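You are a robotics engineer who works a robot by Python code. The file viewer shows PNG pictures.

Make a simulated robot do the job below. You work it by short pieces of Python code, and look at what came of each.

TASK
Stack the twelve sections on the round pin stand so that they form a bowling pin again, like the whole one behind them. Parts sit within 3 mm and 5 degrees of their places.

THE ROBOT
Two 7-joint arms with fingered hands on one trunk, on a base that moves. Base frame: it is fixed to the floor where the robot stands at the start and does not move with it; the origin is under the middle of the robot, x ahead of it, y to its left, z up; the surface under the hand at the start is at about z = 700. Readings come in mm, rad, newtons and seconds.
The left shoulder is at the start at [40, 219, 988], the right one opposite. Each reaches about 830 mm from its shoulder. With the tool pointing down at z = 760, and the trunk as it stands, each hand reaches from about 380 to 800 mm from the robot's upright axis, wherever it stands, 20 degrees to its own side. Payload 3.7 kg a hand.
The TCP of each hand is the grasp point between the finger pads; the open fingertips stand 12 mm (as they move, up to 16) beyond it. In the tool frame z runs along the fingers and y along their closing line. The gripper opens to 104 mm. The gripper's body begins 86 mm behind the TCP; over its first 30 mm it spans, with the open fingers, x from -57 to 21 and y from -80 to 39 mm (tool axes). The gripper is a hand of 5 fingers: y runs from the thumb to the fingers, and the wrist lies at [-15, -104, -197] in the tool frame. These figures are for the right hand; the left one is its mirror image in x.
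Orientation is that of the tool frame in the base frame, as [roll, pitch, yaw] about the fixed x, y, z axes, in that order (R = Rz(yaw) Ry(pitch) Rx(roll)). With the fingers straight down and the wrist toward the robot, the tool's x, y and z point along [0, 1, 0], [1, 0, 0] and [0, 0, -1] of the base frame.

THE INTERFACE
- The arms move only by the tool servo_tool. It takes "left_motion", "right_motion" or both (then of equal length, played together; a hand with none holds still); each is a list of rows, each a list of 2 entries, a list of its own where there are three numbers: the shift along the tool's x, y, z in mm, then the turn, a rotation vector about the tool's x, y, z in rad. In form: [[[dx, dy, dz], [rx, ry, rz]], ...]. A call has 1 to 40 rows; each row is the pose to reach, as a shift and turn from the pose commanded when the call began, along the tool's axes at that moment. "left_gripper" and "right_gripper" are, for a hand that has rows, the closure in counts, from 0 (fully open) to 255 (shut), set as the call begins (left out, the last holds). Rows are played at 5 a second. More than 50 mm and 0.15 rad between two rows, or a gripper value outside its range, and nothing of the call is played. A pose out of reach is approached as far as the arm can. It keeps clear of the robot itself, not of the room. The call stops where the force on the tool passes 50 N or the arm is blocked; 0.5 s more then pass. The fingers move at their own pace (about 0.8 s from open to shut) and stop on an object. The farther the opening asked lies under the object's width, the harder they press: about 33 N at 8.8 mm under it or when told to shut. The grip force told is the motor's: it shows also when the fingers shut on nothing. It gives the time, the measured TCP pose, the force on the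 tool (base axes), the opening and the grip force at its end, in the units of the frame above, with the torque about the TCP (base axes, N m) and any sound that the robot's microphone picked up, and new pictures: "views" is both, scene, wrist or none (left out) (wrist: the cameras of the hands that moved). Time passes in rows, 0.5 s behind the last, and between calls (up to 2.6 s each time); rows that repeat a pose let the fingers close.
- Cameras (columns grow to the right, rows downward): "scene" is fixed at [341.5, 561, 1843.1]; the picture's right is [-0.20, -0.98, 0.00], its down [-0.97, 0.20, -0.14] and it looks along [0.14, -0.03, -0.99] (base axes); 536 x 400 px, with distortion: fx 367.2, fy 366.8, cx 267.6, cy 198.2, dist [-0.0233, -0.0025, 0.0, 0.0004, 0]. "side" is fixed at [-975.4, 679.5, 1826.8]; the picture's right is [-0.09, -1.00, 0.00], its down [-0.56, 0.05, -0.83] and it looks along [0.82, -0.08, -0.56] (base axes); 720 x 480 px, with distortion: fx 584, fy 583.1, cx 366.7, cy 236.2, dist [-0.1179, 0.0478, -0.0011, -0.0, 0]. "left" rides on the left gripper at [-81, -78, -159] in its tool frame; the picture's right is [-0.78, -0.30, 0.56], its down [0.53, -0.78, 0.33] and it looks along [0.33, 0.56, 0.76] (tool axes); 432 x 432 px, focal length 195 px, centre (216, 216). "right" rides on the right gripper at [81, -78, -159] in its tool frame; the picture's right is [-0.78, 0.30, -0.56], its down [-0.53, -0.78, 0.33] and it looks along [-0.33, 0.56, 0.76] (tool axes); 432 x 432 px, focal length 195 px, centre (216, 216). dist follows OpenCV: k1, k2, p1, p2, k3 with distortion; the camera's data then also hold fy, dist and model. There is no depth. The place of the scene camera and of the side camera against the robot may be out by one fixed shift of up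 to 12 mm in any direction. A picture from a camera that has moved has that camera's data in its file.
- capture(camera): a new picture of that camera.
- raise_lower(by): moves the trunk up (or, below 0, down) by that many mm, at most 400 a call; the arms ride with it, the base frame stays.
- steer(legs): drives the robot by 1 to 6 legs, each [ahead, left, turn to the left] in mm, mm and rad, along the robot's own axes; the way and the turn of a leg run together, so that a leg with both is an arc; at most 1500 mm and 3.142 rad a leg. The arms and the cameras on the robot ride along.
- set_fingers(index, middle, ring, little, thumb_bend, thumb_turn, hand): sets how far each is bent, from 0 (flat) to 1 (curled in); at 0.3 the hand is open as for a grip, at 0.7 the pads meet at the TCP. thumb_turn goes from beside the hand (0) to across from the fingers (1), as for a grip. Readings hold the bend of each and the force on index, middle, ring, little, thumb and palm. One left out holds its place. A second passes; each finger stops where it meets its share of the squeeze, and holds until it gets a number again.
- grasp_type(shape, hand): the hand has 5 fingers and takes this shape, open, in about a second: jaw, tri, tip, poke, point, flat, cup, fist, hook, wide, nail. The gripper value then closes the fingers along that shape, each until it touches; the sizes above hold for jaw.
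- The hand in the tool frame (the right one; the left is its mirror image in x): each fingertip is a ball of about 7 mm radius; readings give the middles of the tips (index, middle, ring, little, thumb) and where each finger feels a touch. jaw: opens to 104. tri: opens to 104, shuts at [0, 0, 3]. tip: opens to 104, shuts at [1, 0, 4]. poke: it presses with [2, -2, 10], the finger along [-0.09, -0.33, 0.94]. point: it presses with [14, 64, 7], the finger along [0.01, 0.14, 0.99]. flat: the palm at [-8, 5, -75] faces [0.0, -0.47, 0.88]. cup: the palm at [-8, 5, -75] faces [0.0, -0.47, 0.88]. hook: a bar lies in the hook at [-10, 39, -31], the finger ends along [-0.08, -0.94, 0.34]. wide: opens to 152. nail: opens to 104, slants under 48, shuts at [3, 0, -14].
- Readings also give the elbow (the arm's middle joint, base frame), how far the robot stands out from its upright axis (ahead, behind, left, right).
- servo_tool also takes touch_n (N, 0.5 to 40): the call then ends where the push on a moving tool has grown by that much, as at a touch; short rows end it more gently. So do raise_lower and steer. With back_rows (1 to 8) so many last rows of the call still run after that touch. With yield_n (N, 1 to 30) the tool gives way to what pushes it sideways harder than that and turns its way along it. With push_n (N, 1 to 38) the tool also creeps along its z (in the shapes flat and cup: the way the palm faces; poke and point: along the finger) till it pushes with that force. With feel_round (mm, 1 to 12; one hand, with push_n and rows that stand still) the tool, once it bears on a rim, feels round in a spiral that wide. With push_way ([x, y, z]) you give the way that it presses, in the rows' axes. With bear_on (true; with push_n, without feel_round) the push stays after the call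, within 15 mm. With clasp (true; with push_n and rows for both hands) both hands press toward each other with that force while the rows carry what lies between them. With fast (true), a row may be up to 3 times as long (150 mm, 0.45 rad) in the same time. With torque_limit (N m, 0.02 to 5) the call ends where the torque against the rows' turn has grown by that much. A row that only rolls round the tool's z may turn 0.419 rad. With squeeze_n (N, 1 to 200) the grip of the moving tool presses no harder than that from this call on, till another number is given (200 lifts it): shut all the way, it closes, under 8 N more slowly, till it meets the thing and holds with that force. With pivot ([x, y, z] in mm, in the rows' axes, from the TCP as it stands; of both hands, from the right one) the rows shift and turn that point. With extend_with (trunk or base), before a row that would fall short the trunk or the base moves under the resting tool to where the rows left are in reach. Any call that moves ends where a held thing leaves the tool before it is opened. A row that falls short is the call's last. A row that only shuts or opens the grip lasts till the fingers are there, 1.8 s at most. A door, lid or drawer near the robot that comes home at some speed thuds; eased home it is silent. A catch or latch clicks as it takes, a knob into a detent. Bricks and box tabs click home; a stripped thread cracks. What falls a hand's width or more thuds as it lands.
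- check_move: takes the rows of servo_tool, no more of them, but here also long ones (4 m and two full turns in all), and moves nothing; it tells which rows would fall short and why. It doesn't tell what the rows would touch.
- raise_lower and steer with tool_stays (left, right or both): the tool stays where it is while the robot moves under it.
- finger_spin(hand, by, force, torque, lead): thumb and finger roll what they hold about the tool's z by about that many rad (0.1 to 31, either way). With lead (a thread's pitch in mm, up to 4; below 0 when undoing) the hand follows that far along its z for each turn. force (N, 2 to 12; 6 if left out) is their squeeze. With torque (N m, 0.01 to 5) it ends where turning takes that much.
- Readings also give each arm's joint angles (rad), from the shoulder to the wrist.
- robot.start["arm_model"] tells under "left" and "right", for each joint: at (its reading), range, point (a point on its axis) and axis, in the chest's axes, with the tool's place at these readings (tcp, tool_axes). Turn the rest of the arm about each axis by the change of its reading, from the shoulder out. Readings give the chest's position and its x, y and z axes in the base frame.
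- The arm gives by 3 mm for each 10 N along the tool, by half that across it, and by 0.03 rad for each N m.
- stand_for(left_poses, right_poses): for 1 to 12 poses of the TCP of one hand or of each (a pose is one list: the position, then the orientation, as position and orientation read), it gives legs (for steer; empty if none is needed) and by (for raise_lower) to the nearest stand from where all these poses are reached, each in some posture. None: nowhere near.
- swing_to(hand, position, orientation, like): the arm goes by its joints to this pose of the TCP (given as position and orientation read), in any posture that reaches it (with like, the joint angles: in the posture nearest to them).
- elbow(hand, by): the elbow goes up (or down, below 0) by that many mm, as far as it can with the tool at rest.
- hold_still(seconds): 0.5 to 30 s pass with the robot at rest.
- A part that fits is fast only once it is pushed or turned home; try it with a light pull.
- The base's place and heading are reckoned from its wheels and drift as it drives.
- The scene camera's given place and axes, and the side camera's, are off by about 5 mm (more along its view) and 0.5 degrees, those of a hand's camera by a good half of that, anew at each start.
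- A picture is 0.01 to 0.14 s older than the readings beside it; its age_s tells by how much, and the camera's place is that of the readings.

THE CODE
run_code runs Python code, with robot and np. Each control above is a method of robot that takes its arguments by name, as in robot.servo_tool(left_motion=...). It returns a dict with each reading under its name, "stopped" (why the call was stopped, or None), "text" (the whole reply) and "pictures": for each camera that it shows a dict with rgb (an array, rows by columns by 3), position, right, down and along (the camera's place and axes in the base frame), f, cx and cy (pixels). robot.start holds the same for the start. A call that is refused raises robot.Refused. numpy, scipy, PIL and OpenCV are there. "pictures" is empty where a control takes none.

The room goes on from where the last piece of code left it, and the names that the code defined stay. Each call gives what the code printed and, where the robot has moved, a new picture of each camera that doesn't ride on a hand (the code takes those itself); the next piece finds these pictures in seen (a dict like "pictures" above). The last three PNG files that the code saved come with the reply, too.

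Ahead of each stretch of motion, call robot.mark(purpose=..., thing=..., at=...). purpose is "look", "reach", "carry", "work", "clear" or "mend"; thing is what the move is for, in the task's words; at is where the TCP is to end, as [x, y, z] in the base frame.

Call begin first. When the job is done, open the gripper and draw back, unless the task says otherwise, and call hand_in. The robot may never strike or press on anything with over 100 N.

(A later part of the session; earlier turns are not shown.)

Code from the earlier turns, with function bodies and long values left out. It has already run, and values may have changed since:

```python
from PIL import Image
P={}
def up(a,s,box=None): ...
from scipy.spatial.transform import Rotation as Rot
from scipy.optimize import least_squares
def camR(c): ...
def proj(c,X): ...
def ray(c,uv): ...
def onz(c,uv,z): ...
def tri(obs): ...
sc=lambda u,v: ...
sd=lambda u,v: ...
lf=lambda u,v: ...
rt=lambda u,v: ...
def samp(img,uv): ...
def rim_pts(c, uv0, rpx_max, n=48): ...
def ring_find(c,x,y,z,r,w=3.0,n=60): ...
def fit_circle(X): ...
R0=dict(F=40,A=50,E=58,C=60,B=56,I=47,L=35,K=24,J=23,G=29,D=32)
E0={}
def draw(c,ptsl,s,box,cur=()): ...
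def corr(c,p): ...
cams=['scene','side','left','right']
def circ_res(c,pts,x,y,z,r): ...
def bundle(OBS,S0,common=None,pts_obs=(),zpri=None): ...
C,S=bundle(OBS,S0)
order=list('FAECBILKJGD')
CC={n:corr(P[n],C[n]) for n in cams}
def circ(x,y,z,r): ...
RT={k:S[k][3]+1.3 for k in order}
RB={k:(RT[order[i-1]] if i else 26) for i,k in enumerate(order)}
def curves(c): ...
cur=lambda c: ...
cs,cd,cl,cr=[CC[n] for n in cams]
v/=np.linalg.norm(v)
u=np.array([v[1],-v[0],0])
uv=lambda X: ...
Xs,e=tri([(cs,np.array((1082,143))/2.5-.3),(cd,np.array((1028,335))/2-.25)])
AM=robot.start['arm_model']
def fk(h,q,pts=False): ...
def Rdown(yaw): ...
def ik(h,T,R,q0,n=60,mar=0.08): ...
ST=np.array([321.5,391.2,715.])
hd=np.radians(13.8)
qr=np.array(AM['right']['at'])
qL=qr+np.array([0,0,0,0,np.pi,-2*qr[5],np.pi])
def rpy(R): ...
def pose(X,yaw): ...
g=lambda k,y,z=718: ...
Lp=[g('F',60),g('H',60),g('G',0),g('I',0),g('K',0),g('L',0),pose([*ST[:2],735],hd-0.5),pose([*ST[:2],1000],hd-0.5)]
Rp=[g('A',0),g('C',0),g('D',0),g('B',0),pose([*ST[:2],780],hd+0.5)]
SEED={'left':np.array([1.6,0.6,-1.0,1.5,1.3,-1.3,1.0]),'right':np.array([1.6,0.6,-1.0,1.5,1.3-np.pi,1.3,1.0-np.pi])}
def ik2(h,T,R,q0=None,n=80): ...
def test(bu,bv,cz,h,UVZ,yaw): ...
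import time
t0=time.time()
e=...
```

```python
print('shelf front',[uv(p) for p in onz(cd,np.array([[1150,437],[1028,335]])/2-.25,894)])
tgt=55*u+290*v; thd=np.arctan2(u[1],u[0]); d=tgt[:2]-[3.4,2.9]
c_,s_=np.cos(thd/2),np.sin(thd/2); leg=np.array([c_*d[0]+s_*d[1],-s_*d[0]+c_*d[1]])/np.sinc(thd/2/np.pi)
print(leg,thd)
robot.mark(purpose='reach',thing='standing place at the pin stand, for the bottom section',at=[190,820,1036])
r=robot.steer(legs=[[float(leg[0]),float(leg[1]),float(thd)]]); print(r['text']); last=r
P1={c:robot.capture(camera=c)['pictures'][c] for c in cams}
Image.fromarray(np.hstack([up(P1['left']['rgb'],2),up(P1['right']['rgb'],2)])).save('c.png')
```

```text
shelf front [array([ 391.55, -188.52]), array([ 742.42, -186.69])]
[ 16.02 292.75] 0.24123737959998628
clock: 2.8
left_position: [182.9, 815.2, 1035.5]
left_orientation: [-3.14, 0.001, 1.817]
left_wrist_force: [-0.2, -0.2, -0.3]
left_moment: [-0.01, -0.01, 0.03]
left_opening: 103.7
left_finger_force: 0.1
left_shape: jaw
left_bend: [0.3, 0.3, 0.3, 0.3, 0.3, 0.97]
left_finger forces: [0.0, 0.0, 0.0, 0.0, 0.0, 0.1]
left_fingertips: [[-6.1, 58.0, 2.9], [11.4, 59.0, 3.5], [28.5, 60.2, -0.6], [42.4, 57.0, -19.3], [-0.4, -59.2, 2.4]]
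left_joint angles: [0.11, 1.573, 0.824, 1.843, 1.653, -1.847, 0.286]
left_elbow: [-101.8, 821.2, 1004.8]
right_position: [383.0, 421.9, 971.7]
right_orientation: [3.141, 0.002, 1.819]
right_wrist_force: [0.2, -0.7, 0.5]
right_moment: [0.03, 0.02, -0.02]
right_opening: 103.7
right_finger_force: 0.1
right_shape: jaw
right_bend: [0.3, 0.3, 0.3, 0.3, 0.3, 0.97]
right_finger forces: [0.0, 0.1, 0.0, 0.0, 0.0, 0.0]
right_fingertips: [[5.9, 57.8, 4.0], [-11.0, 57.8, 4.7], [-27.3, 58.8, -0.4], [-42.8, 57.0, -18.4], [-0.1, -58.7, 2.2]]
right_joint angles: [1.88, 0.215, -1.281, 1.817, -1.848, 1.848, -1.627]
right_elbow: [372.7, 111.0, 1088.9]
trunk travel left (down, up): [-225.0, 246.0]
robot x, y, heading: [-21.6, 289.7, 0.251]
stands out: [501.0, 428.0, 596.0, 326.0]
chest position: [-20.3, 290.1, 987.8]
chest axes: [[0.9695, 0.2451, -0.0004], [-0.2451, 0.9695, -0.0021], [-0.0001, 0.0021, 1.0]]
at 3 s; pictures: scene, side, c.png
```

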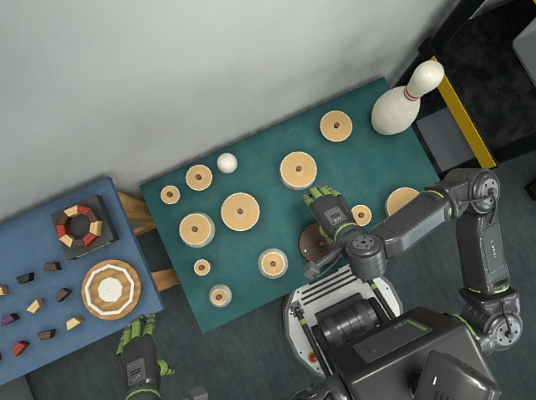

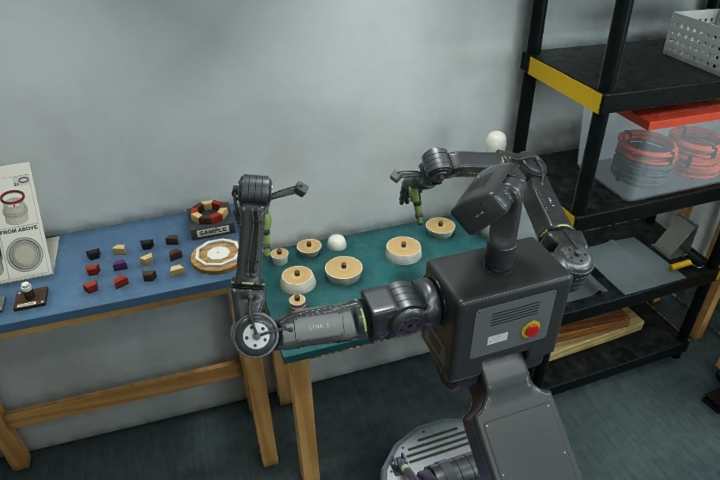

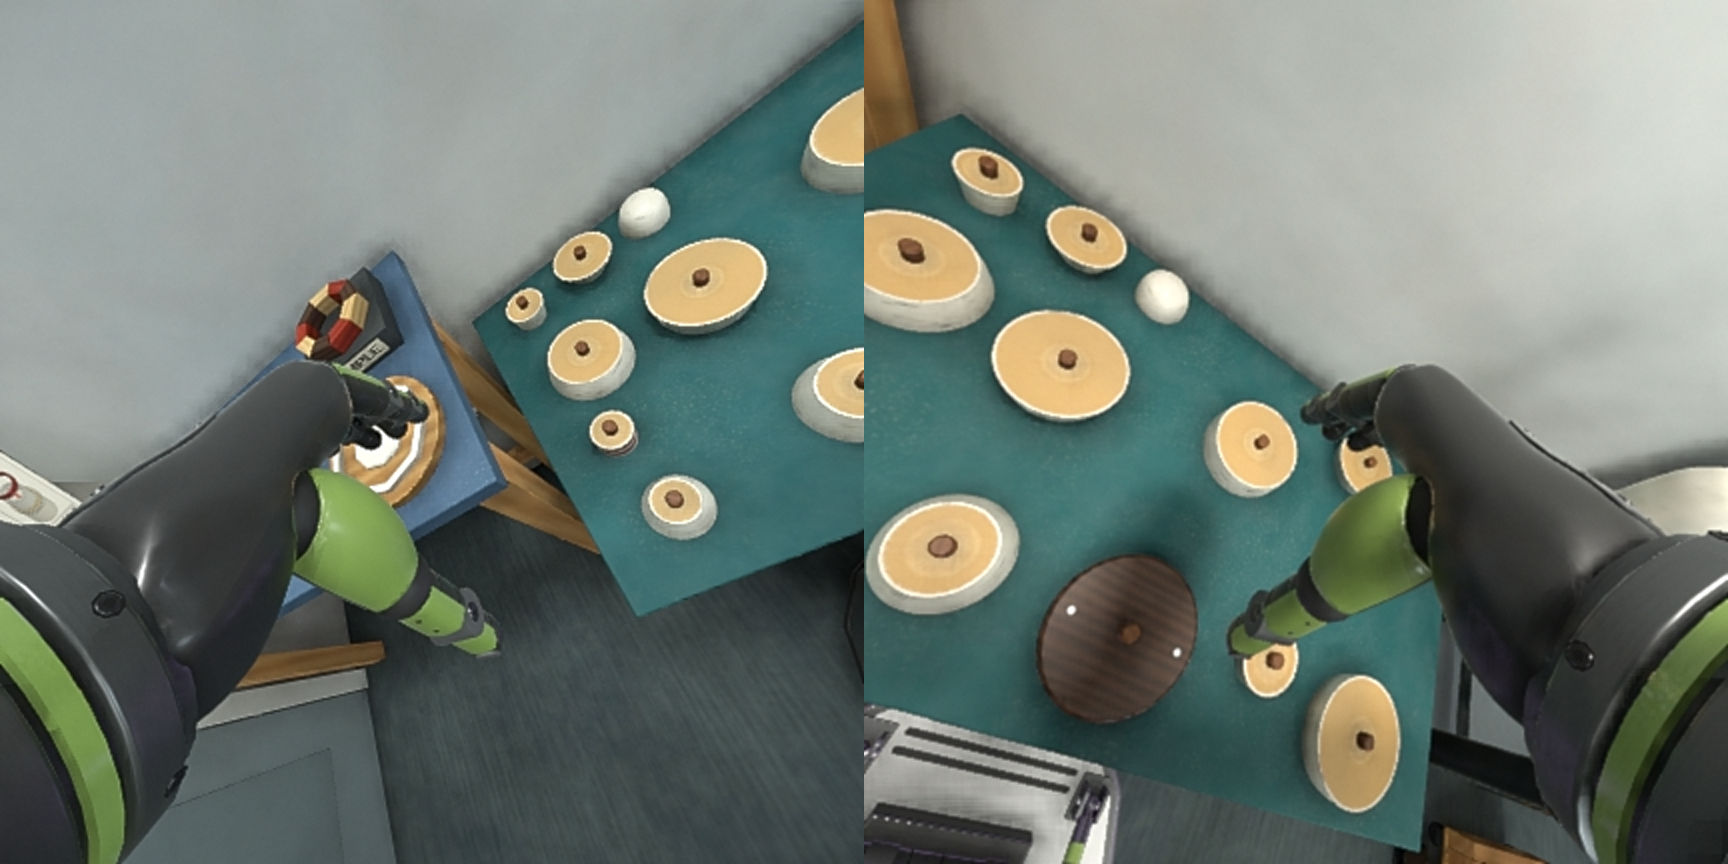

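```python
def find_ring(c,s,ws=(4,2.5,2),n=60):
    x,y,z,r=s
    for w in ws:
        pts=ring_find(c,x,y,z,r,w,n)
        if len(pts)<12: return None
        x,y,r2,sg,e=fit_circle(onz(c,pts,z))
        if abs(r2-s[3])>2.5 or np.hypot(x-s[0],y-s[1])>14: return None
        r=r2
    return pts[abs(e)<3*sg],(x,y,r,sg)
def blob(c,X,rad=4):
    p=proj(c,X)[0]; img=c['rgb'].astype(float)
    for it in range(3):
        i,j=np.round(p).astype(int); w=img[j-rad:j+rad+1,i-rad:i+rad+1].mean(2)
        if w.shape!=(2*rad+1,2*rad+1): return None
        if w.max()-np.median(w)<50: return None
        w=np.clip(w-(np.median(w)+0.25*(w.max()-np.median(w))),0,None); yy,xx=np.mgrid[j-rad:j+rad+1,i-rad:i+rad+1]
        p=np.array([(w*xx).sum(),(w*yy).sum()])/w.sum()
    return p
PT={'s1':np.array([334.5,340.3,716.]),'s2':np.array([309,442.2,716.])}
PICS=[]  # dict(cam, pic, pre, rings{k:pts}, pts{k:uv})
for n in cams: PICS.append(dict(cam=n,pic=P[n],pre=n in('left','right'),rings={k:v_ for (k,m),v_ in E0.items() if m==n},pts={}))
PICS[2]['pts']={k:blob(CC['left'],PT[k]) for k in PT}
def add_pic(n,pic,ks,scr=(),show=True):
    c=corr(pic,C[n]); rings={}
    for k in ks:
        o=find_ring(c,S[k])
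        if o is not None:
            rings[k]=o[0]
            if show: print(n,k,len(o[0]),np.round(np.array(o[1][:3])-S[k][[0,1,3]],1),round(o[1][3],2))
    pts={k:blob(c,PT[k]) for k in scr}; pts={k:p for k,p in pts.items() if p is not None}
    PICS.append(dict(cam=n,pic=pic,pre=False,rings=rings,pts=pts)); return PICS[-1]
a=add_pic('left',P1['left'],'FEGIJKB')
b=add_pic('right',P1['right'],'FEGILBCD',PT)
add_pic('scene',P1['scene'],'FAEBILKJG',['s2'],False); add_pic('side',P1['side'],'FAEBG',[],False)
print(b['pts'],PICS[2]['pts'],PICS[-2]['pts'])
Image.fromarray(np.hstack([draw(x['pic'],list(x['rings'].values())+[list(x['pts'].values())],2,(0,0,432,432)) for x in (a,b)])).save('c.png')
from scipy.sparse import lil_matrix
DR=np.zeros(3); ZP=None
def bundle2(verbose=True):
    global C,S,PT,DR
    ks=sorted({k for p in PICS for k in p['rings']}); ps=list(PT); npic=len(PICS)
    x0=np.r_[np.concatenate([C[n] for n in cams]),np.array([S[k] for k in ks]).ravel(),np.array([PT[k] for k in ps]).ravel(),DR,np.zeros(3),np.concatenate([p.get('d',np.zeros(6)) for p in PICS])]
    o1=28;o2=o1+4*len(ks);o3=o2+3*len(ps);o4=o3+3;o5=o4+3
    def picres(x,i):
        p=PICS[i]; ci=cams.index(p['cam']); cp=x[7*ci:7*ci+7]; d=x[o5+6*i:o5+6*i+6]
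        c=corr(p['pic'],cp[:6]+d)
        if p['pre']:
            Rz=Rot.from_euler('z',x[o3+2]).as_matrix()
            c['position']=Rz@c['position']+[x[o3],x[o3+1],0]
            for a_ in('right','down','along'): c[a_]=Rz@c[a_]
        r=[]
        for k,pts in p['rings'].items():
            j=o1+4*ks.index(k); r.append((circ_res(c,pts,*x[j:j+4])-cp[6])/0.15/np.sqrt(max(1,len(pts)/12)))
        for k,q in p['pts'].items():
            j=o2+3*ps.index(k); r.append((proj(c,x[j:j+3])[0]-q)/0.2)
        hand=p['cam'] in('left','right')
        r.append(d[:3]/(0.5 if hand else 0.01)); r.append(d[3:]/(0.0015 if hand else 1e-5))
        return np.concatenate(r)
    def pri(x):
        r=[]; sh=x[o4:o5]
        for i,n in enumerate(cams):
            cp=x[7*i:7*i+7]
            if i<2: r+= [(cp[:3]-camR(P[n])@sh)/np.array([5,5,6]),cp[3:6]/0.009]
            else: r+=[cp[:3]/np.array([2.5,2.5,3.5]),cp[3:6]/0.005]
            r.append([cp[6]/0.4])
        r.append(sh/7); r.append(x[o3:o4]/[5,5,0.012])
        zs=np.array([x[o1+4*i+2] for i,k in enumerate(ks) if k in R0]); r.append((zs-zs.mean())/0.5)
        r.append([(x[o2+2]-x[o2+5])/0.3])
        if ZP: r.append([(zs.mean()-ZP[0])/ZP[1]])
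        return np.concatenate(r)
    def deps(i):
        p=PICS[i]; ci=cams.index(p['cam']); L=list(range(7*ci,7*ci+7))+list(range(o5+6*i,o5+6*i+6))
        if p['pre']: L+=list(range(o3,o4))
        for k in p['rings']: j=o1+4*ks.index(k); L+=list(range(j,j+4))
        for k in p['pts']: j=o2+3*ps.index(k); L+=list(range(j,j+3))
        return L
    x=x0.copy()
    for it in range(4):
        Js=[];rs=[]
        for i in list(range(npic))+[-1]:
            fn=(lambda y:picres(y,i)) if i>=0 else pri
            r=fn(x); J=np.zeros((len(r),len(x)))
            for j in (deps(i) if i>=0 else range(o5)):
                y=x.copy(); y[j]+=1e-5; J[:,j]=(fn(y)-r)/1e-5
            w=(1+(r/1.5)**2)**-.5 if (i>=0 and it>0) else np.ones(len(r))
            Js.append(J*w[:,None]); rs.append(r*w)
        J=np.vstack(Js); r=np.concatenate(rs); Hh=J.T@J+1e-9*np.eye(len(x)); x=x-np.linalg.solve(Hh,J.T@r)
    sd_=np.sqrt(np.diag(np.linalg.inv(Hh)))
    C={n:x[7*i:7*i+7] for i,n in enumerate(cams)}; DR=x[o3:o4]
    for i,k in enumerate(ks): S[k]=x[o1+4*i:o1+4*i+4]
    for i,k in enumerate(ps): PT[k]=x[o2+3*i:o2+3*i+3]
    for i,p in enumerate(PICS): p['d']=x[o5+6*i:o5+6*i+6]
    if verbose:
        print('rms',np.sqrt((r**2).mean()).round(2),'drift',DR[:2],np.degrees(DR[2]).round(2))
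        for i,n in enumerate(cams): print(n,C[n][:3],np.degrees(C[n][3:6]),C[n][6].round(2),sd_[7*i:7*i+3])
        for i,k in enumerate(ks): print(k,S[k],sd_[o1+4*i:o1+4*i+4])
        print(PT,(PT['s1']+PT['s2'])/2)
t0=time.time(); bundle2(); print(time.time()-t0)
```

```text
left F 60 [-1.2  1.4 -0.3] 0.54
left E 60 [-1.6  0.6  0. ] 0.36
left G 60 [-1.1  2.  -0.6] 0.43
left I 60 [-1.3  1.1 -0.4] 0.41
left J 60 [-2.2  0.3 -0.1] 0.34
left K 59 [-2.2 -0.2 -0.2] 0.27
left B 23 [-0.8  2.4 -0.8] 0.2
right F 60 [-1.3 -0.2  0.2] 0.28
right E 57 [-2.  -1.8  0.3] 0.21
right G 60 [-1.5  0.6 -0. ] 0.28
right I 42 [-2.2 -0.4  0.1] 0.23
right L 60 [-1.8 -3.  -0.4] 0.15
right B 59 [-0.9 -1.2 -0.3] 0.39
right C 56 [ 0.4 -2.1 -0.3] 0.34
right D 36 [-0.7 -1.2 -0.4] 0.32
{'s1': array([156.05, 325.8 ]), 's2': array([103.19, 304.55])} {'s1': array([349.62, 251.15]), 's2': array([309.85, 283.97])} {'s2': array([304.79, 250.35])}
rms 0.39 drift [-1.   -3.26] 0.22
scene [ 2.25  7.   -0.73] [ 0.25 -0.54  0.15] -0.25 [2.64 3.1  3.46]
side [ 2.91  2.1  -3.76] [-0.09 -0.1   0.01] -0.32 [3.68 2.64 6.35]
left [ 1.43 -0.07  1.04] [ 0.1  -0.03 -0.05] -0.16 [1.86 1.83 2.28]
right [ 0.23 -1.56 -1.38] [0.37 0.02 0.13] -0.14 [1.88 1.84 2.42]
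A [668.46 263.32 729.88  49.42] [3.37 2.75 3.23 0.27]
B [554.48 408.86 731.37  54.95] [2.88 2.27 3.2  0.29]
C [375.35 107.57 731.34  59.25] [2.63 3.01 3.21 0.31]
D [377.58 252.03 730.25  31.34] [2.48 2.51 3.22 0.19]
E [460.01 609.97 731.43  57.13] [2.54 2.   3.19 0.29]
F [589.1  715.41 729.38  39.09] [2.98 2.23 3.22 0.23]
G [553.   810.87 730.91  27.52] [2.89 2.35 3.22 0.18]
I [434.35 753.69 730.81  45.87] [2.5  2.12 3.2  0.25]
J [318.1  753.3  731.21  22.38] [2.24 2.04 3.19 0.16]
K [223.34 718.5  729.75  22.79] [2.09 1.95 3.2  0.15]
L [287.18 542.84 729.35  33.94] [2.15 1.89 3.19 0.19]
{'s1': array([330.67, 338.67, 719.43]), 's2': array([305.76, 439.36, 719.42])} [318.22 389.01 719.43]
6.962072134017944
at 3 s; pictures: c.png
```

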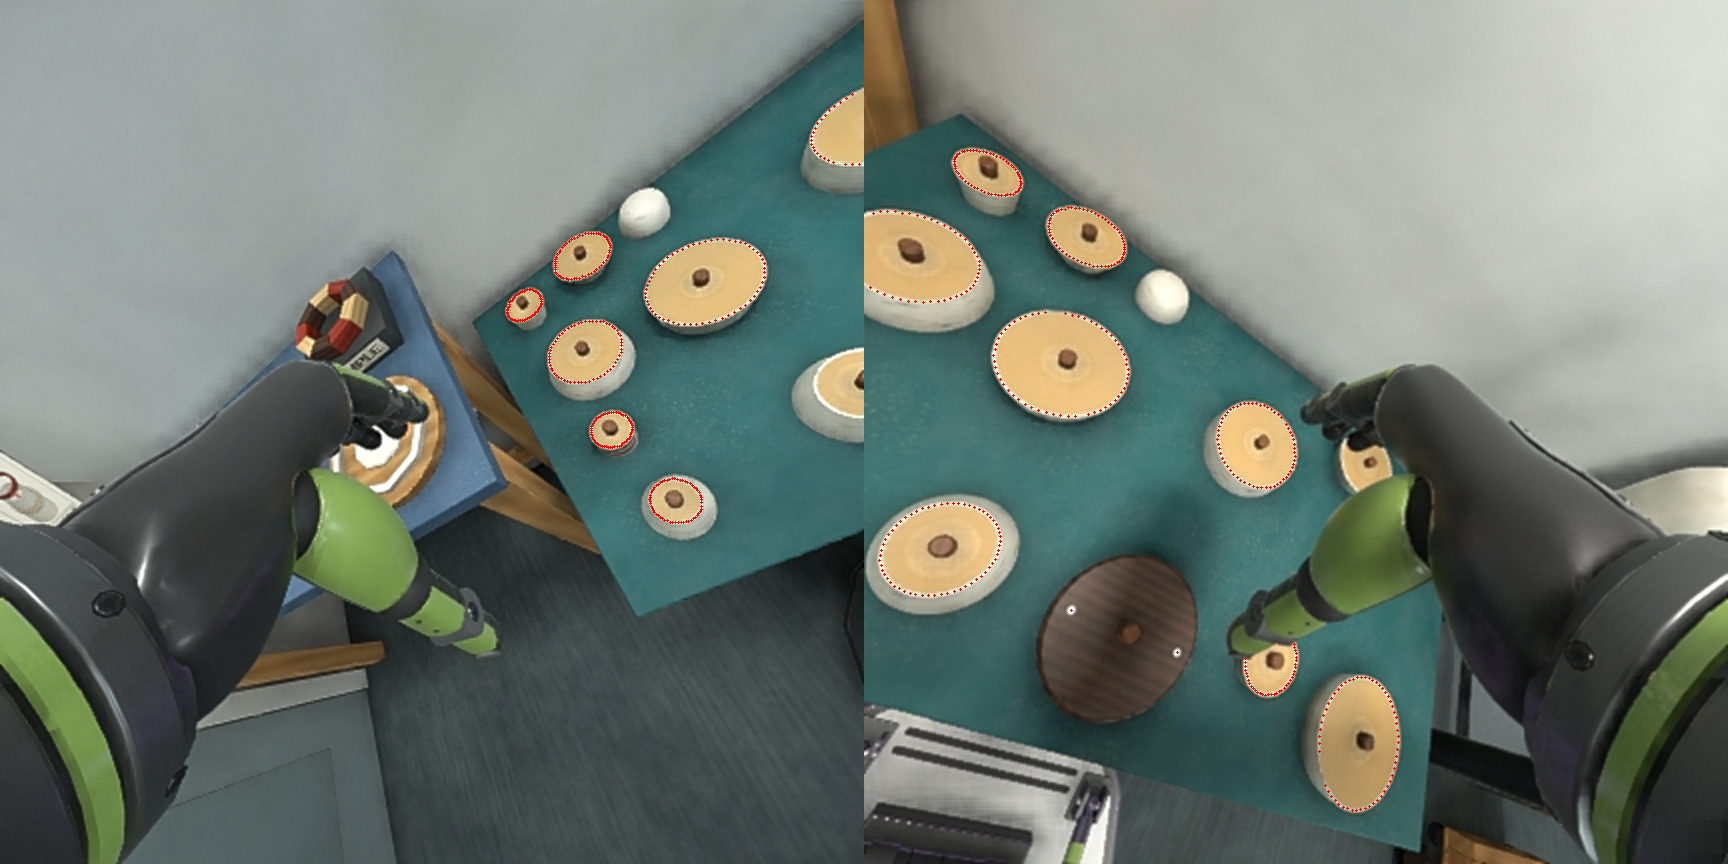

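```python
O0=np.array([-3.8,-2.3,0])   # shift of the table frame after the drive
W=lambda a,b,z:a*u+b*v+O0+np.array([0,0,z])
UV=lambda X:np.r_[uv(np.array(X[:3])-O0),X[2]]
hd=np.arctan2(u[1],u[0])
def Rt_(h,yaw,lean=0): return Rdown(hd+np.radians(yaw))@Rot.from_euler('y',np.radians(lean)*(-1 if h=='left' else 1)).as_matrix()
def cur(h,r=None):
    r=r or last; return np.array(r[h+'_position'],float),Rot.from_euler('xyz',r[h+'_orientation']).as_matrix()
def chaikin(Pw,n=4):
    Pw=np.array(Pw,float)
    for _ in range(n):
        if len(Pw)<3: break
        Q=[Pw[0]]
        for i in range(len(Pw)-1):
            if i>0: Q.append(.75*Pw[i]+.25*Pw[i+1])
            if i<len(Pw)-2: Q.append(.25*Pw[i]+.75*Pw[i+1])
        Q.append(Pw[-1]); Pw=np.array(Q)
    return Pw
def plan(h,way,R1,rot=(0,1),vmax=44,acc=14,N=None,start=None):
    p0,R0_=start or cur(h)
    Q=chaikin([p0]+list(way)); s=np.r_[0,np.cumsum(np.linalg.norm(np.diff(Q,axis=0),axis=1)+1e-9)]
    f=np.linspace(0,1,400); Q=np.stack([np.interp(f*s[-1],s,Q[:,i]) for i in range(3)],1)
    rv=Rot.from_matrix(R1@R0_.T).as_rotvec(); g=np.clip((f-rot[0])/(rot[1]-rot[0]),0,1); g=0.5*g+0.5*g*g*(3-2*g)
    m=np.r_[0,np.cumsum(np.hypot(np.diff(f)*s[-1],np.diff(g)*np.linalg.norm(rv)*vmax/0.14))]
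    L=m[-1]; vv=np.minimum(vmax,np.sqrt(2*acc*np.maximum(np.minimum(m,L-m),0.2)))
    t=np.r_[0,np.cumsum(np.diff(m)/(0.5*(vv[1:]+vv[:-1])))]
    n=max(int(np.ceil(t[-1])),N or 1); ff=np.interp(np.arange(1,n+1)/n*t[-1],t,f)
    return [(np.array([np.interp(a,f,Q[:,i]) for i in range(3)]),Rot.from_rotvec(rv*np.interp(a,f,g)).as_matrix()@R0_) for a in ff]
def rows(h,poses):
    p0,R0_=cur(h); return [[(R0_.T@(p-p0)).tolist(),Rot.from_matrix(R0_.T@R).as_rotvec().tolist()] for p,R in poses]
def spheres(h,op):
    a=op/2+7; b=25+0.62*a; 
    L=[(6,a,5,8),(-11,a,6,8),(-28,max(a,60),2,8),(-43,max(a,57),-19,8),(0,-a,4,9),(13,max(b,a),-35,11),(-11,max(b,a),-35,11),(-30,max(a,63),-38,11),(-47,max(a,58),-50,11),
       (10,32,-85,14),(-45,32,-85,14),(-18,32,-85,16),(-18,-10,-110,38),(-15,-55,-140,42),(4,-(0.6*a+14),-40,13),(4,-45,-80,20),(-15,-104,-197,60),(81,-78,-159,25)]
    L=np.array(L,float)
    if h=='left': L[:,0]*=-1
    return L
ONTABLE=set(order+['H']); STACK=[]; ZT=699.; HT=31.7
def envd(X,skip=()):
    q=UV(X); D={}
    D['wall']=808-q[0]
    def box(lo,hi): return np.linalg.norm(np.maximum(np.maximum(np.array(lo)-q,q-np.array(hi)),0))
    D['blue']=box([435,755,0],[810,2000,900]); D['plate']=box([450,790,0],[810,2000,960]); D['shelf']=box([388,-1200,0],[810,-186,2000]); D['table']=box([313,-136,0],[808,739,ZT])
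    def cyl(cxy,r,z0,z1): return np.hypot(max(np.hypot(X[0]-cxy[0],X[1]-cxy[1])-r,0),max(z0-X[2],X[2]-z1,0))
    pc=W(660,-46,0); D['pin']=min(cyl(pc,62,700,880),cyl(pc,48,880,925),cyl(pc,34,925,1082))
    for k in ONTABLE:
        if k not in skip: D[k]=cyl(S[k],max(RT.get(k,33),RB.get(k,33)),ZT,ZT+46)
    if 'stack' not in skip:
        D['stack']=min([cyl(ST,68,ZT,719),cyl(ST,8,ZT,719+HT*len(STACK)+14)]+[cyl(ST,max(RT.get(k,33),RB.get(k,33)),719+HT*i,719+HT*(i+1)) for i,k in enumerate(STACK)])
    return D
def clear(h,poses,op,skip=(),held=None,lim=40):
    best={}; sp=spheres(h,op)
    for i,(p,R) in enumerate(poses):
        L=[(p+R@s_[:3],s_[3],j) for j,s_ in enumerate(sp)]
        if held: L+=[(p+np.array([held*np.cos(a),held*np.sin(a),-26]),0,'held') for a in np.arange(12)*np.pi/6]
        for X,r_,j in L:
            for k,d in envd(X,skip).items():
                if d-r_<best.get(k,(lim,))[0]: best[k]=(round(d-r_),i,j)
    return best
def chest(r=None):
    r=r or last; return np.array(r['chest position']),np.array(r['chest axes']).T
def armik(h,p,R):
    c0,Rc=chest(); q,e,Pp=ik2(h,Rc.T@(p-c0),Rc.T@R); return q,round(e),UV(c0+Rc@Pp[3]).round()
ST=(PT['s1']+PT['s2'])/2
S['H']=np.r_[S['H'][:2]+[-4.5,-2.3],731,32]
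RF=Rt_('left',65,12); F=UV(S['F'])
pl=plan('left',[W(560,600,1000),W(F[0]-15,F[1],900),W(F[0]-15,F[1],800)],RF)
A=UV(S['A']); RA=Rt_('right',-45)
pr=plan('right',[W(620,160,960),W(A[0]-20,A[1]+10,830)],RA,N=len(pl))
print(len(pl),len(pr),clear('left',pl,104),clear('right',pr,104))
print(clear('left',[(W(F[0],F[1],728),RF)],96,'F'),clear('right',[(W(A[0],A[1],728),RA)],125,'A'))
print(armik('left',W(F[0],F[1],728),RF),armik('right',W(A[0],A[1],728),RA))
print(robot.check_move(left_motion=rows('left',pl),right_motion=rows('right',pr))['text'])
```

```text
18 18 {'wall': (31, 14, 5), 'G': (40, 17, 2)} {'pin': (17, 17, 8)}
{'wall': (20, 0, 5), 'table': (13, 0, 1), 'G': (-6, 0, 3), 'H': (15, 0, 4)} {'wall': (22, 0, 5), 'table': (15, 0, 1), 'pin': (21, 0, 8)}
(array([ 1.4 ,  0.39, -1.46,  0.91,  0.74, -1.4 ,  1.79]), 0, array([388., 609., 939.])) (array([ 1.59,  0.32, -1.86,  1.04, -2.07,  1.34, -1.49]), 0, array([403., -11., 990.]))
left hand would fall short: row 14, 15, 16, 17, 18 (row 14: joint 1, 2 at its end (1 is at the shoulder); short by 28.0 mm and 0.07 rad; another posture of the arm reaches the last pose; with extend_with the robot looks for a place from which the rows are in reach)
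left fingertips at the last pose, as now bent (base frame): [[593.0, 768.0, 801.0], [577.0, 772.0, 797.0], [560.0, 776.0, 797.0], [541.0, 777.0, 813.0], [564.0, 654.0, 801.0]]
right fingertips at the last pose, as now bent (base frame): [[700.0, 241.0, 828.0], [692.0, 226.0, 827.0], [683.0, 212.0, 831.0], [673.0, 200.0, 850.0], [596.0, 297.0, 829.0]]
at 3 s; pictures: scene, side
```

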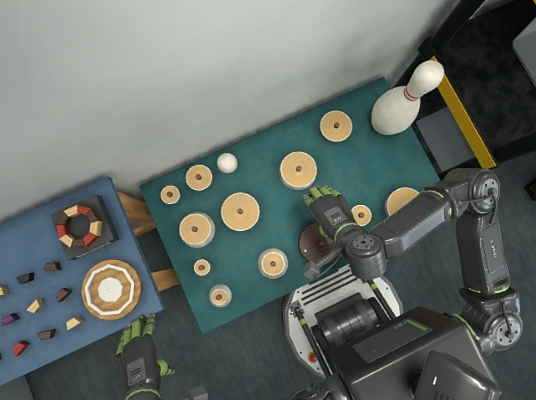

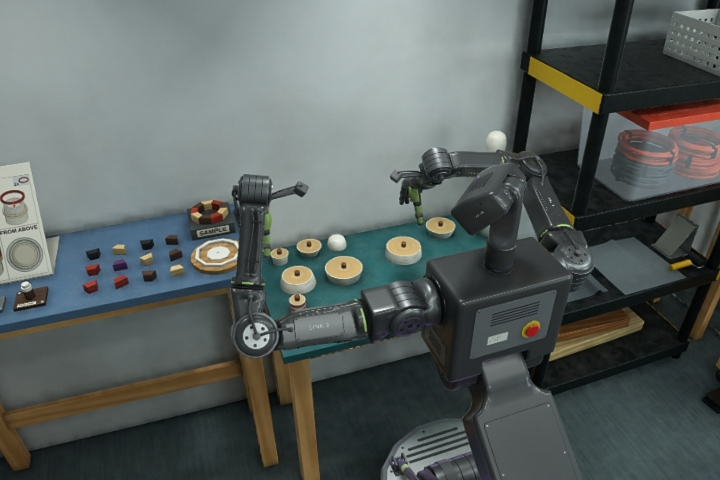

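```python
def arm_clear(h,q):
    c0,Rc=chest(); t,Rt,Pp,_=fk(h,q,True); el=c0+Rc@Pp[3]; wr=c0+Rc@Pp[5]; best={}
    for a in np.linspace(0,1,7):
        for k,d in envd(el+(wr-el)*a).items():
            d-=62 if a==0 else 48
            if d<best.get(k,80): best[k]=round(d)
    return best,UV(el).round()
def simswing(h,q1):
    q0=np.array(last[h+'_joint angles']); c0,Rc=chest(); po=[]
    for a in np.linspace(0,1,11):
        q=q0+(q1-q0)*a; t,Rt=fk(h,q); po.append((c0+Rc@t,Rc@Rt)); print(round(a,1),UV(po[-1][0]).round(),po[-1][1][:,2].round(2),*arm_clear(h,q))
    print(clear(h,po,104,lim=80))
RF=Rt_('left',45,8)
for tg in (W(F[0]-25,F[1],830),W(F[0]-40,F[1]-5,880)):
    q,e,el=armik('left',tg,RF); print(q,e,el); simswing('left',q)
```

```text
[ 1.65  0.57 -1.6   1.19  1.01 -1.39  1.49] 0 [ 367.  662. 1011.]
0.0 [ 378.  749. 1039.] [ 0. -0. -1.] {} [ 102.  822. 1005.]
0.1 [405. 763. 998.] [ 0.03 -0.19 -0.98] {} [111. 822. 974.]
0.2 [439. 762. 954.] [ 0.05 -0.34 -0.94] {} [130. 818. 945.]
0.3 [477. 747. 912.] [ 0.06 -0.46 -0.88] {} [156. 809. 923.]
0.4 [518. 719. 874.] [ 0.05 -0.54 -0.84] {'plate': 50} [188. 797. 908.]
0.5 [557. 682. 842.] [ 0.03 -0.58 -0.82] {'blue': 52, 'plate': 13} [224. 781. 902.]
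0.6 [594. 640. 819.] [ 0.01 -0.57 -0.82] {'blue': 29, 'plate': 17} [260. 762. 906.]
0.7 [627. 602. 804.] [ 0.   -0.51 -0.86] {'blue': 35, 'plate': 46} [295. 740. 920.]
0.8 [659. 573. 798.] [ 0.01 -0.41 -0.91] {'blue': 55, 'plate': 70} [326. 715. 943.]
0.9 [690. 557. 805.] [ 0.05 -0.26 -0.96] {'blue': 68} [350. 689. 974.]
1.0 [722. 555. 830.] [ 0.12 -0.07 -0.99] {} [ 367.  662. 1011.]
{'plate': (-36, 4, 12), 'blue': (-16, 5, 11), 'I': (16, 7, 2), 'G': (31, 8, 2), 'table': (62, 7, 2), 'F': (29, 8, 0), 'E': (59, 9, 4), 'wall': (26, 10, 5)}
[ 1.8   0.59 -1.68  1.25  1.12 -1.44  1.5 ] 0 [ 359.  667. 1048.]
0.0 [ 378.  749. 1039.] [ 0. -0. -1.] {} [ 102.  822. 1005.]
0.1 [ 403.  759. 1000.] [ 0.02 -0.19 -0.98] {} [112. 822. 974.]
0.2 [436. 755. 960.] [ 0.04 -0.35 -0.94] {} [131. 818. 947.]
0.3 [474. 736. 923.] [ 0.05 -0.47 -0.88] {} [158. 810. 926.]
0.4 [514. 704. 891.] [ 0.04 -0.55 -0.84] {'plate': 62} [192. 798. 915.]
0.5 [552. 664. 867.] [ 0.01 -0.58 -0.81] {'blue': 70, 'plate': 31} [228. 782. 913.]
0.6 [588. 622. 850.] [-0.01 -0.57 -0.82] {'blue': 49, 'plate': 36} [265. 763. 922.]
0.7 [619. 584. 841.] [-0.02 -0.52 -0.85] {'blue': 54, 'plate': 57} [299. 742. 941.]
0.8 [649. 557. 840.] [-0.   -0.42 -0.91] {'blue': 72, 'plate': 78} [327. 718. 970.]
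0.9 [678. 545. 851.] [ 0.04 -0.27 -0.96] {} [ 348.  693. 1006.]
1.0 [707. 550. 880.] [ 0.12 -0.07 -0.99] {} [ 359.  667. 1048.]
{'plate': (-14, 4, 12), 'blue': (-11, 4, 7), 'I': (53, 7, 2), 'F': (67, 8, 1), 'G': (73, 8, 2), 'wall': (41, 10, 5)}
at 3 s; pictures: none, as the robot has not moved
```

```python
hov=W(F[0]-15,F[1],805)
for way in ([W(450,590,960),W(F[0]-15,F[1],900),hov],[W(400,620,900),W(F[0]-15,F[1],860),hov],[W(420,540,1000),W(F[0]-15,F[1],900),hov],[W(480,620,880),W(F[0]-15,F[1],850),hov]):
  for rot in ((0,1),(0,0.4),(0.5,1)):
    pl=plan('left',way,RF,rot=rot)
    print(UV(way[0]).round(),rot,len(pl),robot.check_move(left_motion=rows('left',pl))['text'].split('\n')[0][:150])
for tg in (W(660,520,1020),):
    q,e,el=armik('left',tg,RF); print(q,e,el); simswing('left',q)
```

```text
[450. 590. 960.] (0, 1) 17 left hand would fall short: row 14, 15, 16, 17 (row 14: joint 1, 2 at its end (1 is at the shoulder); short by 28.0 mm and 0.035 rad; another posture 
[450. 590. 960.] (0, 0.4) 18 left hand would fall short: row 15, 16, 17, 18 (row 15: joint 1, 2 at its end (1 is at the shoulder); short by 30.0 mm and 0.0 rad; another posture of
[450. 590. 960.] (0.5, 1) 18 left hand would fall short: row 15, 16, 17, 18 (row 15: joint 1, 2 at its end (1 is at the shoulder); short by 30.0 mm and 0.087 rad; another posture 
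[400. 620. 900.] (0, 1) 17 left hand would fall short: row 15, 16, 17 (row 15: joint 1, 2 at its end (1 is at the shoulder); short by 33.0 mm and 0.035 rad; another posture of t
[400. 620. 900.] (0, 0.4) 18 left hand would fall short: row 16, 17, 18 (row 16: joint 1, 2 at its end (1 is at the shoulder); short by 34.0 mm and 0.0 rad; another posture of the
[400. 620. 900.] (0.5, 1) 18 left hand would fall short: row 15, 16, 17, 18 (row 15: joint 1, 2 at its end (1 is at the shoulder); short by 6.0 mm and 0.017 rad; another posture o
[ 420.  540. 1000.] (0, 1) 18 left hand would fall short: row 15, 16, 17, 18 (row 15: joint 1, 2 at its end (1 is at the shoulder); short by 30.0 mm and 0.035 rad; another posture 
[ 420.  540. 1000.] (0, 0.4) 19 left hand would fall short: row 16, 17, 18, 19 (row 16: joint 1, 2 at its end (1 is at the shoulder); short by 32.0 mm and 0.0 rad; another posture of
[ 420.  540. 1000.] (0.5, 1) 19 left hand would fall short: row 16, 17, 18, 19 (row 16: joint 1, 2 at its end (1 is at the shoulder); short by 31.0 mm and 0.087 rad; another posture 
[480. 620. 880.] (0, 1) 16 left hand would fall short: row 14, 15, 16 (row 14: joint 1, 2 at its end (1 is at the shoulder); short by 28.0 mm and 0.035 rad; another posture of t
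[480. 620. 880.] (0, 0.4) 18 left hand would fall short: row 16, 17, 18 (row 16: joint 1, 2 at its end (1 is at the shoulder); short by 31.0 mm and 0.0 rad; another posture of the
[480. 620. 880.] (0.5, 1) 17 every row is in reach
[ 2.17  0.52 -1.84  1.26  1.42 -1.58  1.47] 0 [ 328.  648. 1145.]
0.0 [ 378.  749. 1039.] [ 0. -0. -1.] {} [ 102.  822. 1005.]
0.1 [ 399.  753. 1004.] [ 0.03 -0.21 -0.98] {} [113. 822. 973.]
0.2 [430. 739. 972.] [ 0.04 -0.38 -0.92] {} [136. 817. 946.]
0.3 [468. 710. 947.] [ 0.03 -0.52 -0.86] {} [170. 808. 929.]
0.4 [506. 668. 932.] [-0.  -0.6 -0.8] {} [209. 794. 925.]
0.5 [542. 618. 926.] [-0.05 -0.63 -0.78] {'plate': 65} [249. 776. 935.]
0.6 [572. 570. 928.] [-0.08 -0.61 -0.79] {'plate': 71} [286. 755. 959.]
0.7 [597. 530. 935.] [-0.09 -0.54 -0.83] {} [316. 731. 995.]
0.8 [619. 505. 949.] [-0.06 -0.43 -0.9 ] {} [ 334.  704. 1040.]
0.9 [641. 502. 975.] [ 0.01 -0.28 -0.96] {} [ 339.  677. 1092.]
1.0 [ 660.  520. 1020.] [ 0.12 -0.07 -0.99] {} [ 328.  648. 1145.]
{'plate': (-7, 3, 8), 'blue': (15, 3, 2)}
at 3 s; pictures: scene, side
```

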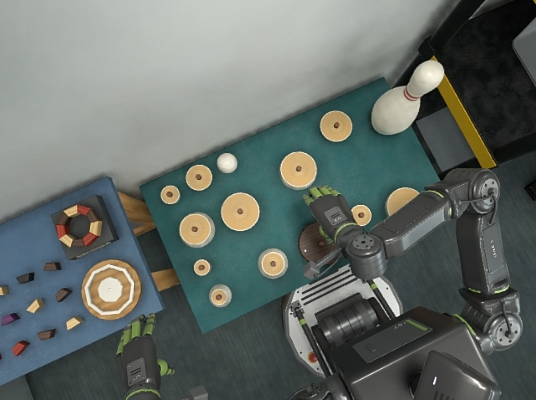

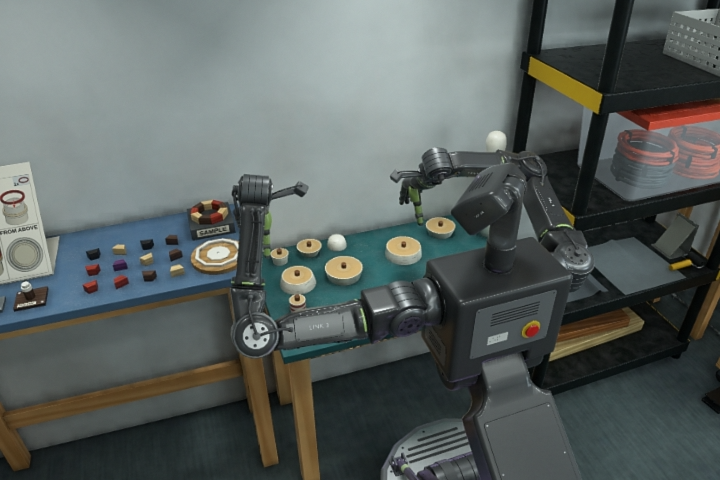

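```python
RA=Rt_('right',-30)
pr=plan('right',[W(620,170,960),W(A[0]-15,A[1]+10,830)],RA)
pl=plan('left',[W(440,640,920),W(540,595,870)],Rt_('left',5),N=len(pr))
print(len(pl),len(pr),clear('left',pl,104),clear('right',pr,104))
def brief(r,hs=('left','right')):
    print('t',r['clock'],'stopped',r['stopped'],'chest',r['chest position'])
    for h in hs:
        print(h,'uvz',UV(r[h+'_position']).round(1),'F',r[h+'_wrist_force'],'M',r[h+'_moment'],'open',r[h+'_opening'],'gripF',r[h+'_finger_force'],r[h+'_finger forces'],'\n   q',r[h+'_joint angles'],'elb',UV(r[h+'_elbow']).round())
    for l in r['text'].split('\n'):
        if not l.startswith(('left_','right_','clock','trunk','robot x','stands','chest')): print('  >',l)
def go(check=True,**kw):
    global last
    hs=[h for h in('left','right') if h in kw]; a={h+'_motion':rows(h,kw.pop(h)) for h in hs}
    if check:
        t=robot.check_move(**a)['text']
        if not t.startswith('every row'): print(t); raise RuntimeError('short')
    last=robot.servo_tool(**a,**kw); brief(last,hs); return last
robot.mark(purpose='reach',thing='bottom section (left hand), second section (right hand)',at=W(540,595,870).round().tolist())
go(left=pl,right=pr,left_gripper=25)
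print(last['left_fingertips'])
pl=plan('left',[W(F[0]-15,F[1],850),hov],RF)
print(robot.check_move(left_motion=rows('left',pl))['text'])
q,e,el=armik('left',W(F[0]-20,F[1],820),RF); print(q,e,el); simswing('left',q)
```

```text
12 12 {} {'wall': (36, 11, 5), 'pin': (35, 11, 8)}
t 6.2 stopped None chest [-18.8, 287.6, 987.7]
left uvz [539.2 597.1 873.4] F [0.0, 0.4, -0.6] M [-0.02, -0.03, -0.04] open 95.8 gripF 0.0 [0.1, 0.1, 0.0, 0.0, 0.0, 0.0] 
   q [-0.565, 2.124, 0.597, 2.0, 1.428, -0.927, 1.016] elb [ 198.  770. 1129.]
right uvz [701.4 105.3 830.5] F [-0.2, -0.9, -0.1] M [-0.02, 0.02, 0.0] open 103.5 gripF 0.1 [0.0, 0.0, 0.0, 0.1, 0.0, 0.0] 
   q [1.682, 0.464, -1.625, 1.276, -2.105, 1.447, -1.772] elb [ 384.  -57. 1022.]
  > left joints allow a turn about the tool's z of: [2.618, -1.92]
  > right joints allow a turn about the tool's z of: [1.047, -0.873]
[[-6.0, 48.9, 6.2], [10.7, 53.3, 3.8], [28.2, 55.2, 0.0], [43.0, 54.3, -17.5], [-0.2, -55.0, 3.6]]
left hand would fall short: row 8, 9, 10, 11 (row 8: joint 1, 2 at its end (1 is at the shoulder); short by 10.0 mm and 0.035 rad; another posture of the arm reaches the last pose; with extend_with the robot looks for a place from which the rows are in reach)
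left fingertips at the last pose, as now bent (base frame): [[607.0, 749.0, 799.0], [595.0, 762.0, 798.0], [581.0, 772.0, 800.0], [566.0, 780.0, 815.0], [548.0, 663.0, 801.0]]
[ 1.62  0.57 -1.58  1.17  0.98 -1.37  1.48] 0 [ 369.  658. 1003.]
0.0 [539. 592. 875.] [ 0. -0. -1.] {} [ 200.  767. 1129.]
0.1 [538. 691. 886.] [ 0.08 -0.04 -1.  ] {} [ 153.  792. 1105.]
0.2 [525. 764. 870.] [ 0.15 -0.11 -0.98] {'plate': 69} [ 121.  810. 1065.]
0.3 [515. 804. 833.] [ 0.21 -0.2  -0.96] {'plate': 33} [ 108.  818. 1017.]
0.4 [520. 808. 785.] [ 0.25 -0.3  -0.92] {'blue': 36, 'plate': -4} [118. 819. 969.]
0.5 [541. 782. 741.] [ 0.25 -0.39 -0.88] {'blue': -8, 'plate': -37} [146. 810. 929.]
0.6 [575. 735. 712.] [ 0.22 -0.46 -0.86] {'blue': -36, 'plate': -20} [190. 793. 904.]
0.7 [614. 678. 705.] [ 0.17 -0.47 -0.87] {'blue': -21, 'plate': 16} [242. 768. 899.]
0.8 [654. 624. 720.] [ 0.12 -0.41 -0.9 ] {'blue': 20, 'plate': 53} [295. 736. 915.]
0.9 [692. 582. 757.] [ 0.09 -0.28 -0.96] {'blue': 58} [339. 699. 951.]
1.0 [727. 555. 820.] [ 0.12 -0.07 -0.99] {} [ 369.  658. 1003.]
{'blue': (-47, 6, 16), 'plate': (-50, 5, 16), 'table': (-8, 7, 0), 'J': (25, 6, 4), 'I': (-9, 7, 4), 'G': (-8, 9, 2), 'F': (15, 9, 0), 'E': (19, 9, 4), 'wall': (21, 10, 5)}
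at 6 s; pictures: scene, side
```

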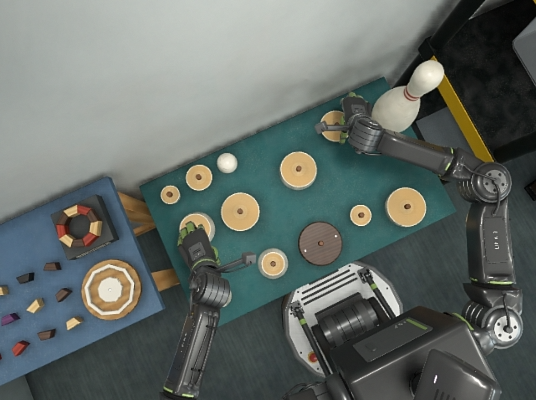

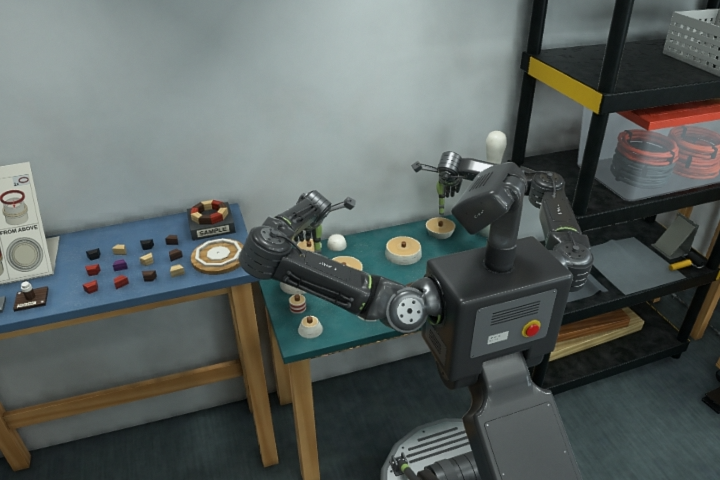

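```python
def ik3(h,p,R,q3t,q0):
    c0,Rc=chest(); T=Rc.T@(p-c0); R=Rc.T@R; rg=np.array(AM[h]['range'])
    def f(q):
        t,Rt=fk(h,q); return np.r_[(T-t)/2,Rot.from_matrix(R@Rt.T).as_rotvec()*150,(q[2]-q3t)*20]
    s=least_squares(f,q0,bounds=(rg[:,0]+.08,rg[:,1]-.08),max_nfev=25); return s.x,np.linalg.norm(s.fun[:6])*2
def swingscore(h,q0,q1):
    c0,Rc=chest(); po=[]; m=999
    for a in np.linspace(0.1,1,10):
        q=q0+(q1-q0)*a; t,Rt=fk(h,q); po.append((c0+Rc@t,Rc@Rt)); b,_=arm_clear(h,q); m=min([m]+list(b.values()))
    b=clear(h,po[1::1],96,lim=80); Pp=np.array([p for p,_ in po])
    return min([80]+[x[0] for x in b.values()]),min(m,80),round(Pp[:,2].min()),round(max(UV(p)[1] for p in Pp))
q0=np.array(last['left_joint angles']); t0=time.time()
keep=set(ONTABLE); 
for tg in [(560,560,880),(560,480,900),(620,520,950),(500,500,950),(660,530,900),(600,450,1000)]:
    for q3 in (0.2,-0.3,-0.8):
        q,e=ik3('left',W(*tg),Rt_('left',25),q3,np.array([0.8,1.0,q3,1.7,1.6,-1.5,0.8]))
        print(tg,q3,round(e),q,swingscore('left',q0,q))
print(time.time()-t0)
```

```text
(560, 560, 880) 0.2 14 [ 1.1   0.81 -0.65  1.95  0.77 -1.93  1.04] (-18, 68, 820, 756)
(560, 560, 880) -0.3 7 [ 1.16  0.82 -0.72  1.95  0.8  -1.93  1.08] (-19, 69, 820, 755)
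(560, 560, 880) -0.8 0 [ 1.22  0.83 -0.8   1.94  0.83 -1.93  1.12] (-20, 69, 819, 754)
(560, 480, 900) 0.2 16 [ 1.4   0.71 -1.    1.92  0.91 -1.93  1.31] (-17, 62, 809, 739)
(560, 480, 900) -0.3 10 [ 1.45  0.71 -1.05  1.91  0.94 -1.93  1.34] (-17, 61, 808, 738)
(560, 480, 900) -0.8 4 [ 1.49  0.7  -1.1   1.91  0.96 -1.93  1.37] (-18, 60, 807, 738)
(620, 520, 950) 0.2 14 [ 1.43  0.6  -0.82  1.6   0.77 -1.93  0.98] (-38, 35, 827, 788)
(620, 520, 950) -0.3 8 [ 1.47  0.61 -0.88  1.6   0.81 -1.93  1.02] (-38, 35, 826, 785)
(620, 520, 950) -0.8 2 [ 1.5   0.62 -0.93  1.6   0.84 -1.93  1.05] (-38, 35, 825, 783)
(500, 500, 950) 0.2 18 [ 1.68  0.88 -1.14  2.08  1.21 -1.93  1.44] (-11, 80, 858, 714)
(500, 500, 950) -0.3 11 [ 1.73  0.87 -1.19  2.08  1.23 -1.93  1.46] (-11, 80, 857, 714)
(500, 500, 950) -0.8 5 [ 1.77  0.86 -1.24  2.07  1.25 -1.93  1.48] (-11, 80, 856, 714)
(660, 530, 900) 0.2 0 [ 1.11 -0.18  0.2   1.47 -0.54 -1.89  0.07] (-42, -13, 792, 907)
(660, 530, 900) -0.3 5 [ 1.19  0.37 -0.5   1.47  0.35 -1.93  0.71] (-42, -5, 791, 830)
(660, 530, 900) -0.8 0 [ 1.33  0.53 -0.8   1.47  0.63 -1.84  0.92] (-42, 2, 793, 809)
(600, 450, 1000) 0.2 14 [ 1.74  0.52 -1.12  1.56  1.03 -1.93  1.22] (-38, 38, 835, 764)
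(600, 450, 1000) -0.3 9 [ 1.76  0.52 -1.16  1.55  1.05 -1.93  1.24] (-38, 38, 835, 763)
(600, 450, 1000) -0.8 4 [ 1.79  0.52 -1.19  1.55  1.08 -1.93  1.25] (-38, 37, 834, 762)
2.1831235885620117
at 6 s; pictures: none, as the robot has not moved
```

```python
cs=corr(P['scene'],C['scene']); cd=corr(P['side'],C['side'])
for a,b in [((275,722),(436,505)),((195,565),(420,422))]:
    Xb,e=tri([(cs,np.array(a)/2.5-.3),(cd,np.array(b)/2-.25)]); print(UV(Xb),e)
def envd(X,skip=()):
    q=UV(X); D={}
    D['wall']=808-q[0]
    def box(lo,hi): return np.linalg.norm(np.maximum(np.maximum(np.array(lo)-q,q-np.array(hi)),0))
    D['blue']=box([435,755,0],[810,2000,900]); D['plate']=min(box([450,770,0],[640,2000,925]),box([640,780,0],[810,2000,975])); D['shelf']=box([388,-1200,0],[810,-186,2000]); D['table']=box([313,-136,0],[808,739,ZT])
    def cyl(cxy,r,z0,z1): return np.hypot(max(np.hypot(X[0]-cxy[0],X[1]-cxy[1])-r,0),max(z0-X[2],X[2]-z1,0))
    pc=W(660,-46,0); D['pin']=min(cyl(pc,62,700,880),cyl(pc,48,880,925),cyl(pc,34,925,1082))
    for k in ONTABLE:
        if k not in skip: D[k]=cyl(S[k],max(RT.get(k,33),RB.get(k,33)),ZT,ZT+46)
    if 'stack' not in skip:
        D['stack']=min([cyl(ST,68,ZT,719),cyl(ST,8,ZT,719+HT*len(STACK)+14)]+[cyl(ST,max(RT.get(k,33),RB.get(k,33)),719+HT*i,719+HT*(i+1)) for i,k in enumerate(STACK)])
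    return D
res=[]
for uu in (450,520,590):
  for vv in (430,500,560):
    for zz in (860,950,1040):
      for yw in (-20,10,40):
        for q3 in (-1.3,-1.9):
          q,e=ik3('left',W(uu,vv,zz),Rt_('left',yw),q3,np.array([1.6,0.7,q3,1.9,1.2,-1.5,1.2]))
          if e<2: res.append((swingscore('left',q0,q),(uu,vv,zz,yw,q3),q))
res.sort(key=lambda a:-min(a[0][:2]))
for a in res[:22]: print(*a)
```

```text
[535.89 852.04 915.7 ] [array([-0.,  0.]), array([0., 0.])]
[704.49 850.91 949.03] [array([ 1. , -0.1]), array([-0.8, -0.3])]
(10, 80, 886, 676) (450, 430, 950, -20, -1.9) [ 2.4   0.93 -1.9   2.22  1.64 -1.17  0.95]
(8, 80, 902, 683) (450, 430, 1040, -20, -1.9) [ 2.59  0.85 -1.9   2.    1.91 -1.26  0.78]
(8, 80, 895, 687) (450, 500, 950, -20, -1.3) [ 1.88  1.17 -1.3   2.2   1.58 -1.45  0.73]
(7, 80, 903, 690) (450, 430, 1040, -20, -1.3) [ 2.11  0.86 -1.3   2.    1.7  -1.59  0.86]
(5, 80, 884, 679) (450, 430, 950, -20, -1.3) [ 1.88  0.94 -1.3   2.22  1.51 -1.49  0.96]
(5, 80, 905, 700) (450, 500, 1040, -20, -1.3) [ 2.11  1.05 -1.3   1.99  1.74 -1.6   0.67]
(4, 80, 898, 700) (450, 560, 950, -20, -1.3) [ 1.87  1.33 -1.3   2.15  1.64 -1.43  0.51]
(4, 80, 907, 712) (450, 560, 1040, -20, -1.3) [ 2.1   1.19 -1.3   1.94  1.77 -1.62  0.48]
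(3, 80, 844, 684) (450, 500, 860, -20, -1.3) [ 1.58  1.24 -1.3   2.33  1.33 -1.3   0.78]
(3, 80, 891, 691) (450, 500, 950, -20, -1.9) [ 2.4   1.16 -1.9   2.2   1.67 -1.23  0.71]
(0, 80, 904, 698) (450, 500, 1040, -20, -1.9) [ 2.59  1.04 -1.9   1.99  1.9  -1.35  0.6 ]
(-1, 80, 903, 695) (450, 500, 1040, 10, -1.9) [ 2.62  0.91 -1.9   2.04  1.74 -1.55  1.21]
(-3, 80, 831, 679) (450, 430, 860, -20, -1.3) [ 1.59  0.99 -1.3   2.35  1.23 -1.42  1.02]
(-3, 80, 901, 686) (450, 430, 1040, 10, -1.9) [ 2.62  0.7  -1.9   2.01  1.8  -1.49  1.37]
(-3, 80, 852, 695) (450, 560, 860, -20, -1.3) [ 1.57  1.43 -1.3   2.27  1.43 -1.21  0.54]
(-4, 80, 893, 700) (450, 560, 950, 10, -1.3) [ 1.9   1.21 -1.3   2.24  1.42 -1.7   1.14]
(-5, 80, 840, 676) (450, 430, 860, -20, -1.9) [ 2.12  0.98 -1.9   2.35  1.3  -1.12  1.11]
(-5, 80, 900, 694) (450, 430, 1040, 10, -1.3) [ 2.13  0.71 -1.3   2.01  1.58 -1.89  1.42]
(-5, 80, 905, 713) (450, 560, 1040, 10, -1.3) [ 2.13  1.09 -1.3   2.02  1.56 -1.85  1.06]
(-6, 80, 864, 683) (450, 430, 950, 10, -1.3) [ 1.9   0.76 -1.3   2.22  1.4  -1.84  1.55]
(-6, 80, 875, 677) (450, 430, 950, 10, -1.9) [ 2.43  0.75 -1.9   2.22  1.58 -1.43  1.58]
(-6, 80, 843, 692) (450, 500, 860, -20, -1.9) [ 2.12  1.24 -1.9   2.33  1.37 -1.12  0.82]
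at 6 s; pictures: none, as the robot has not moved
```

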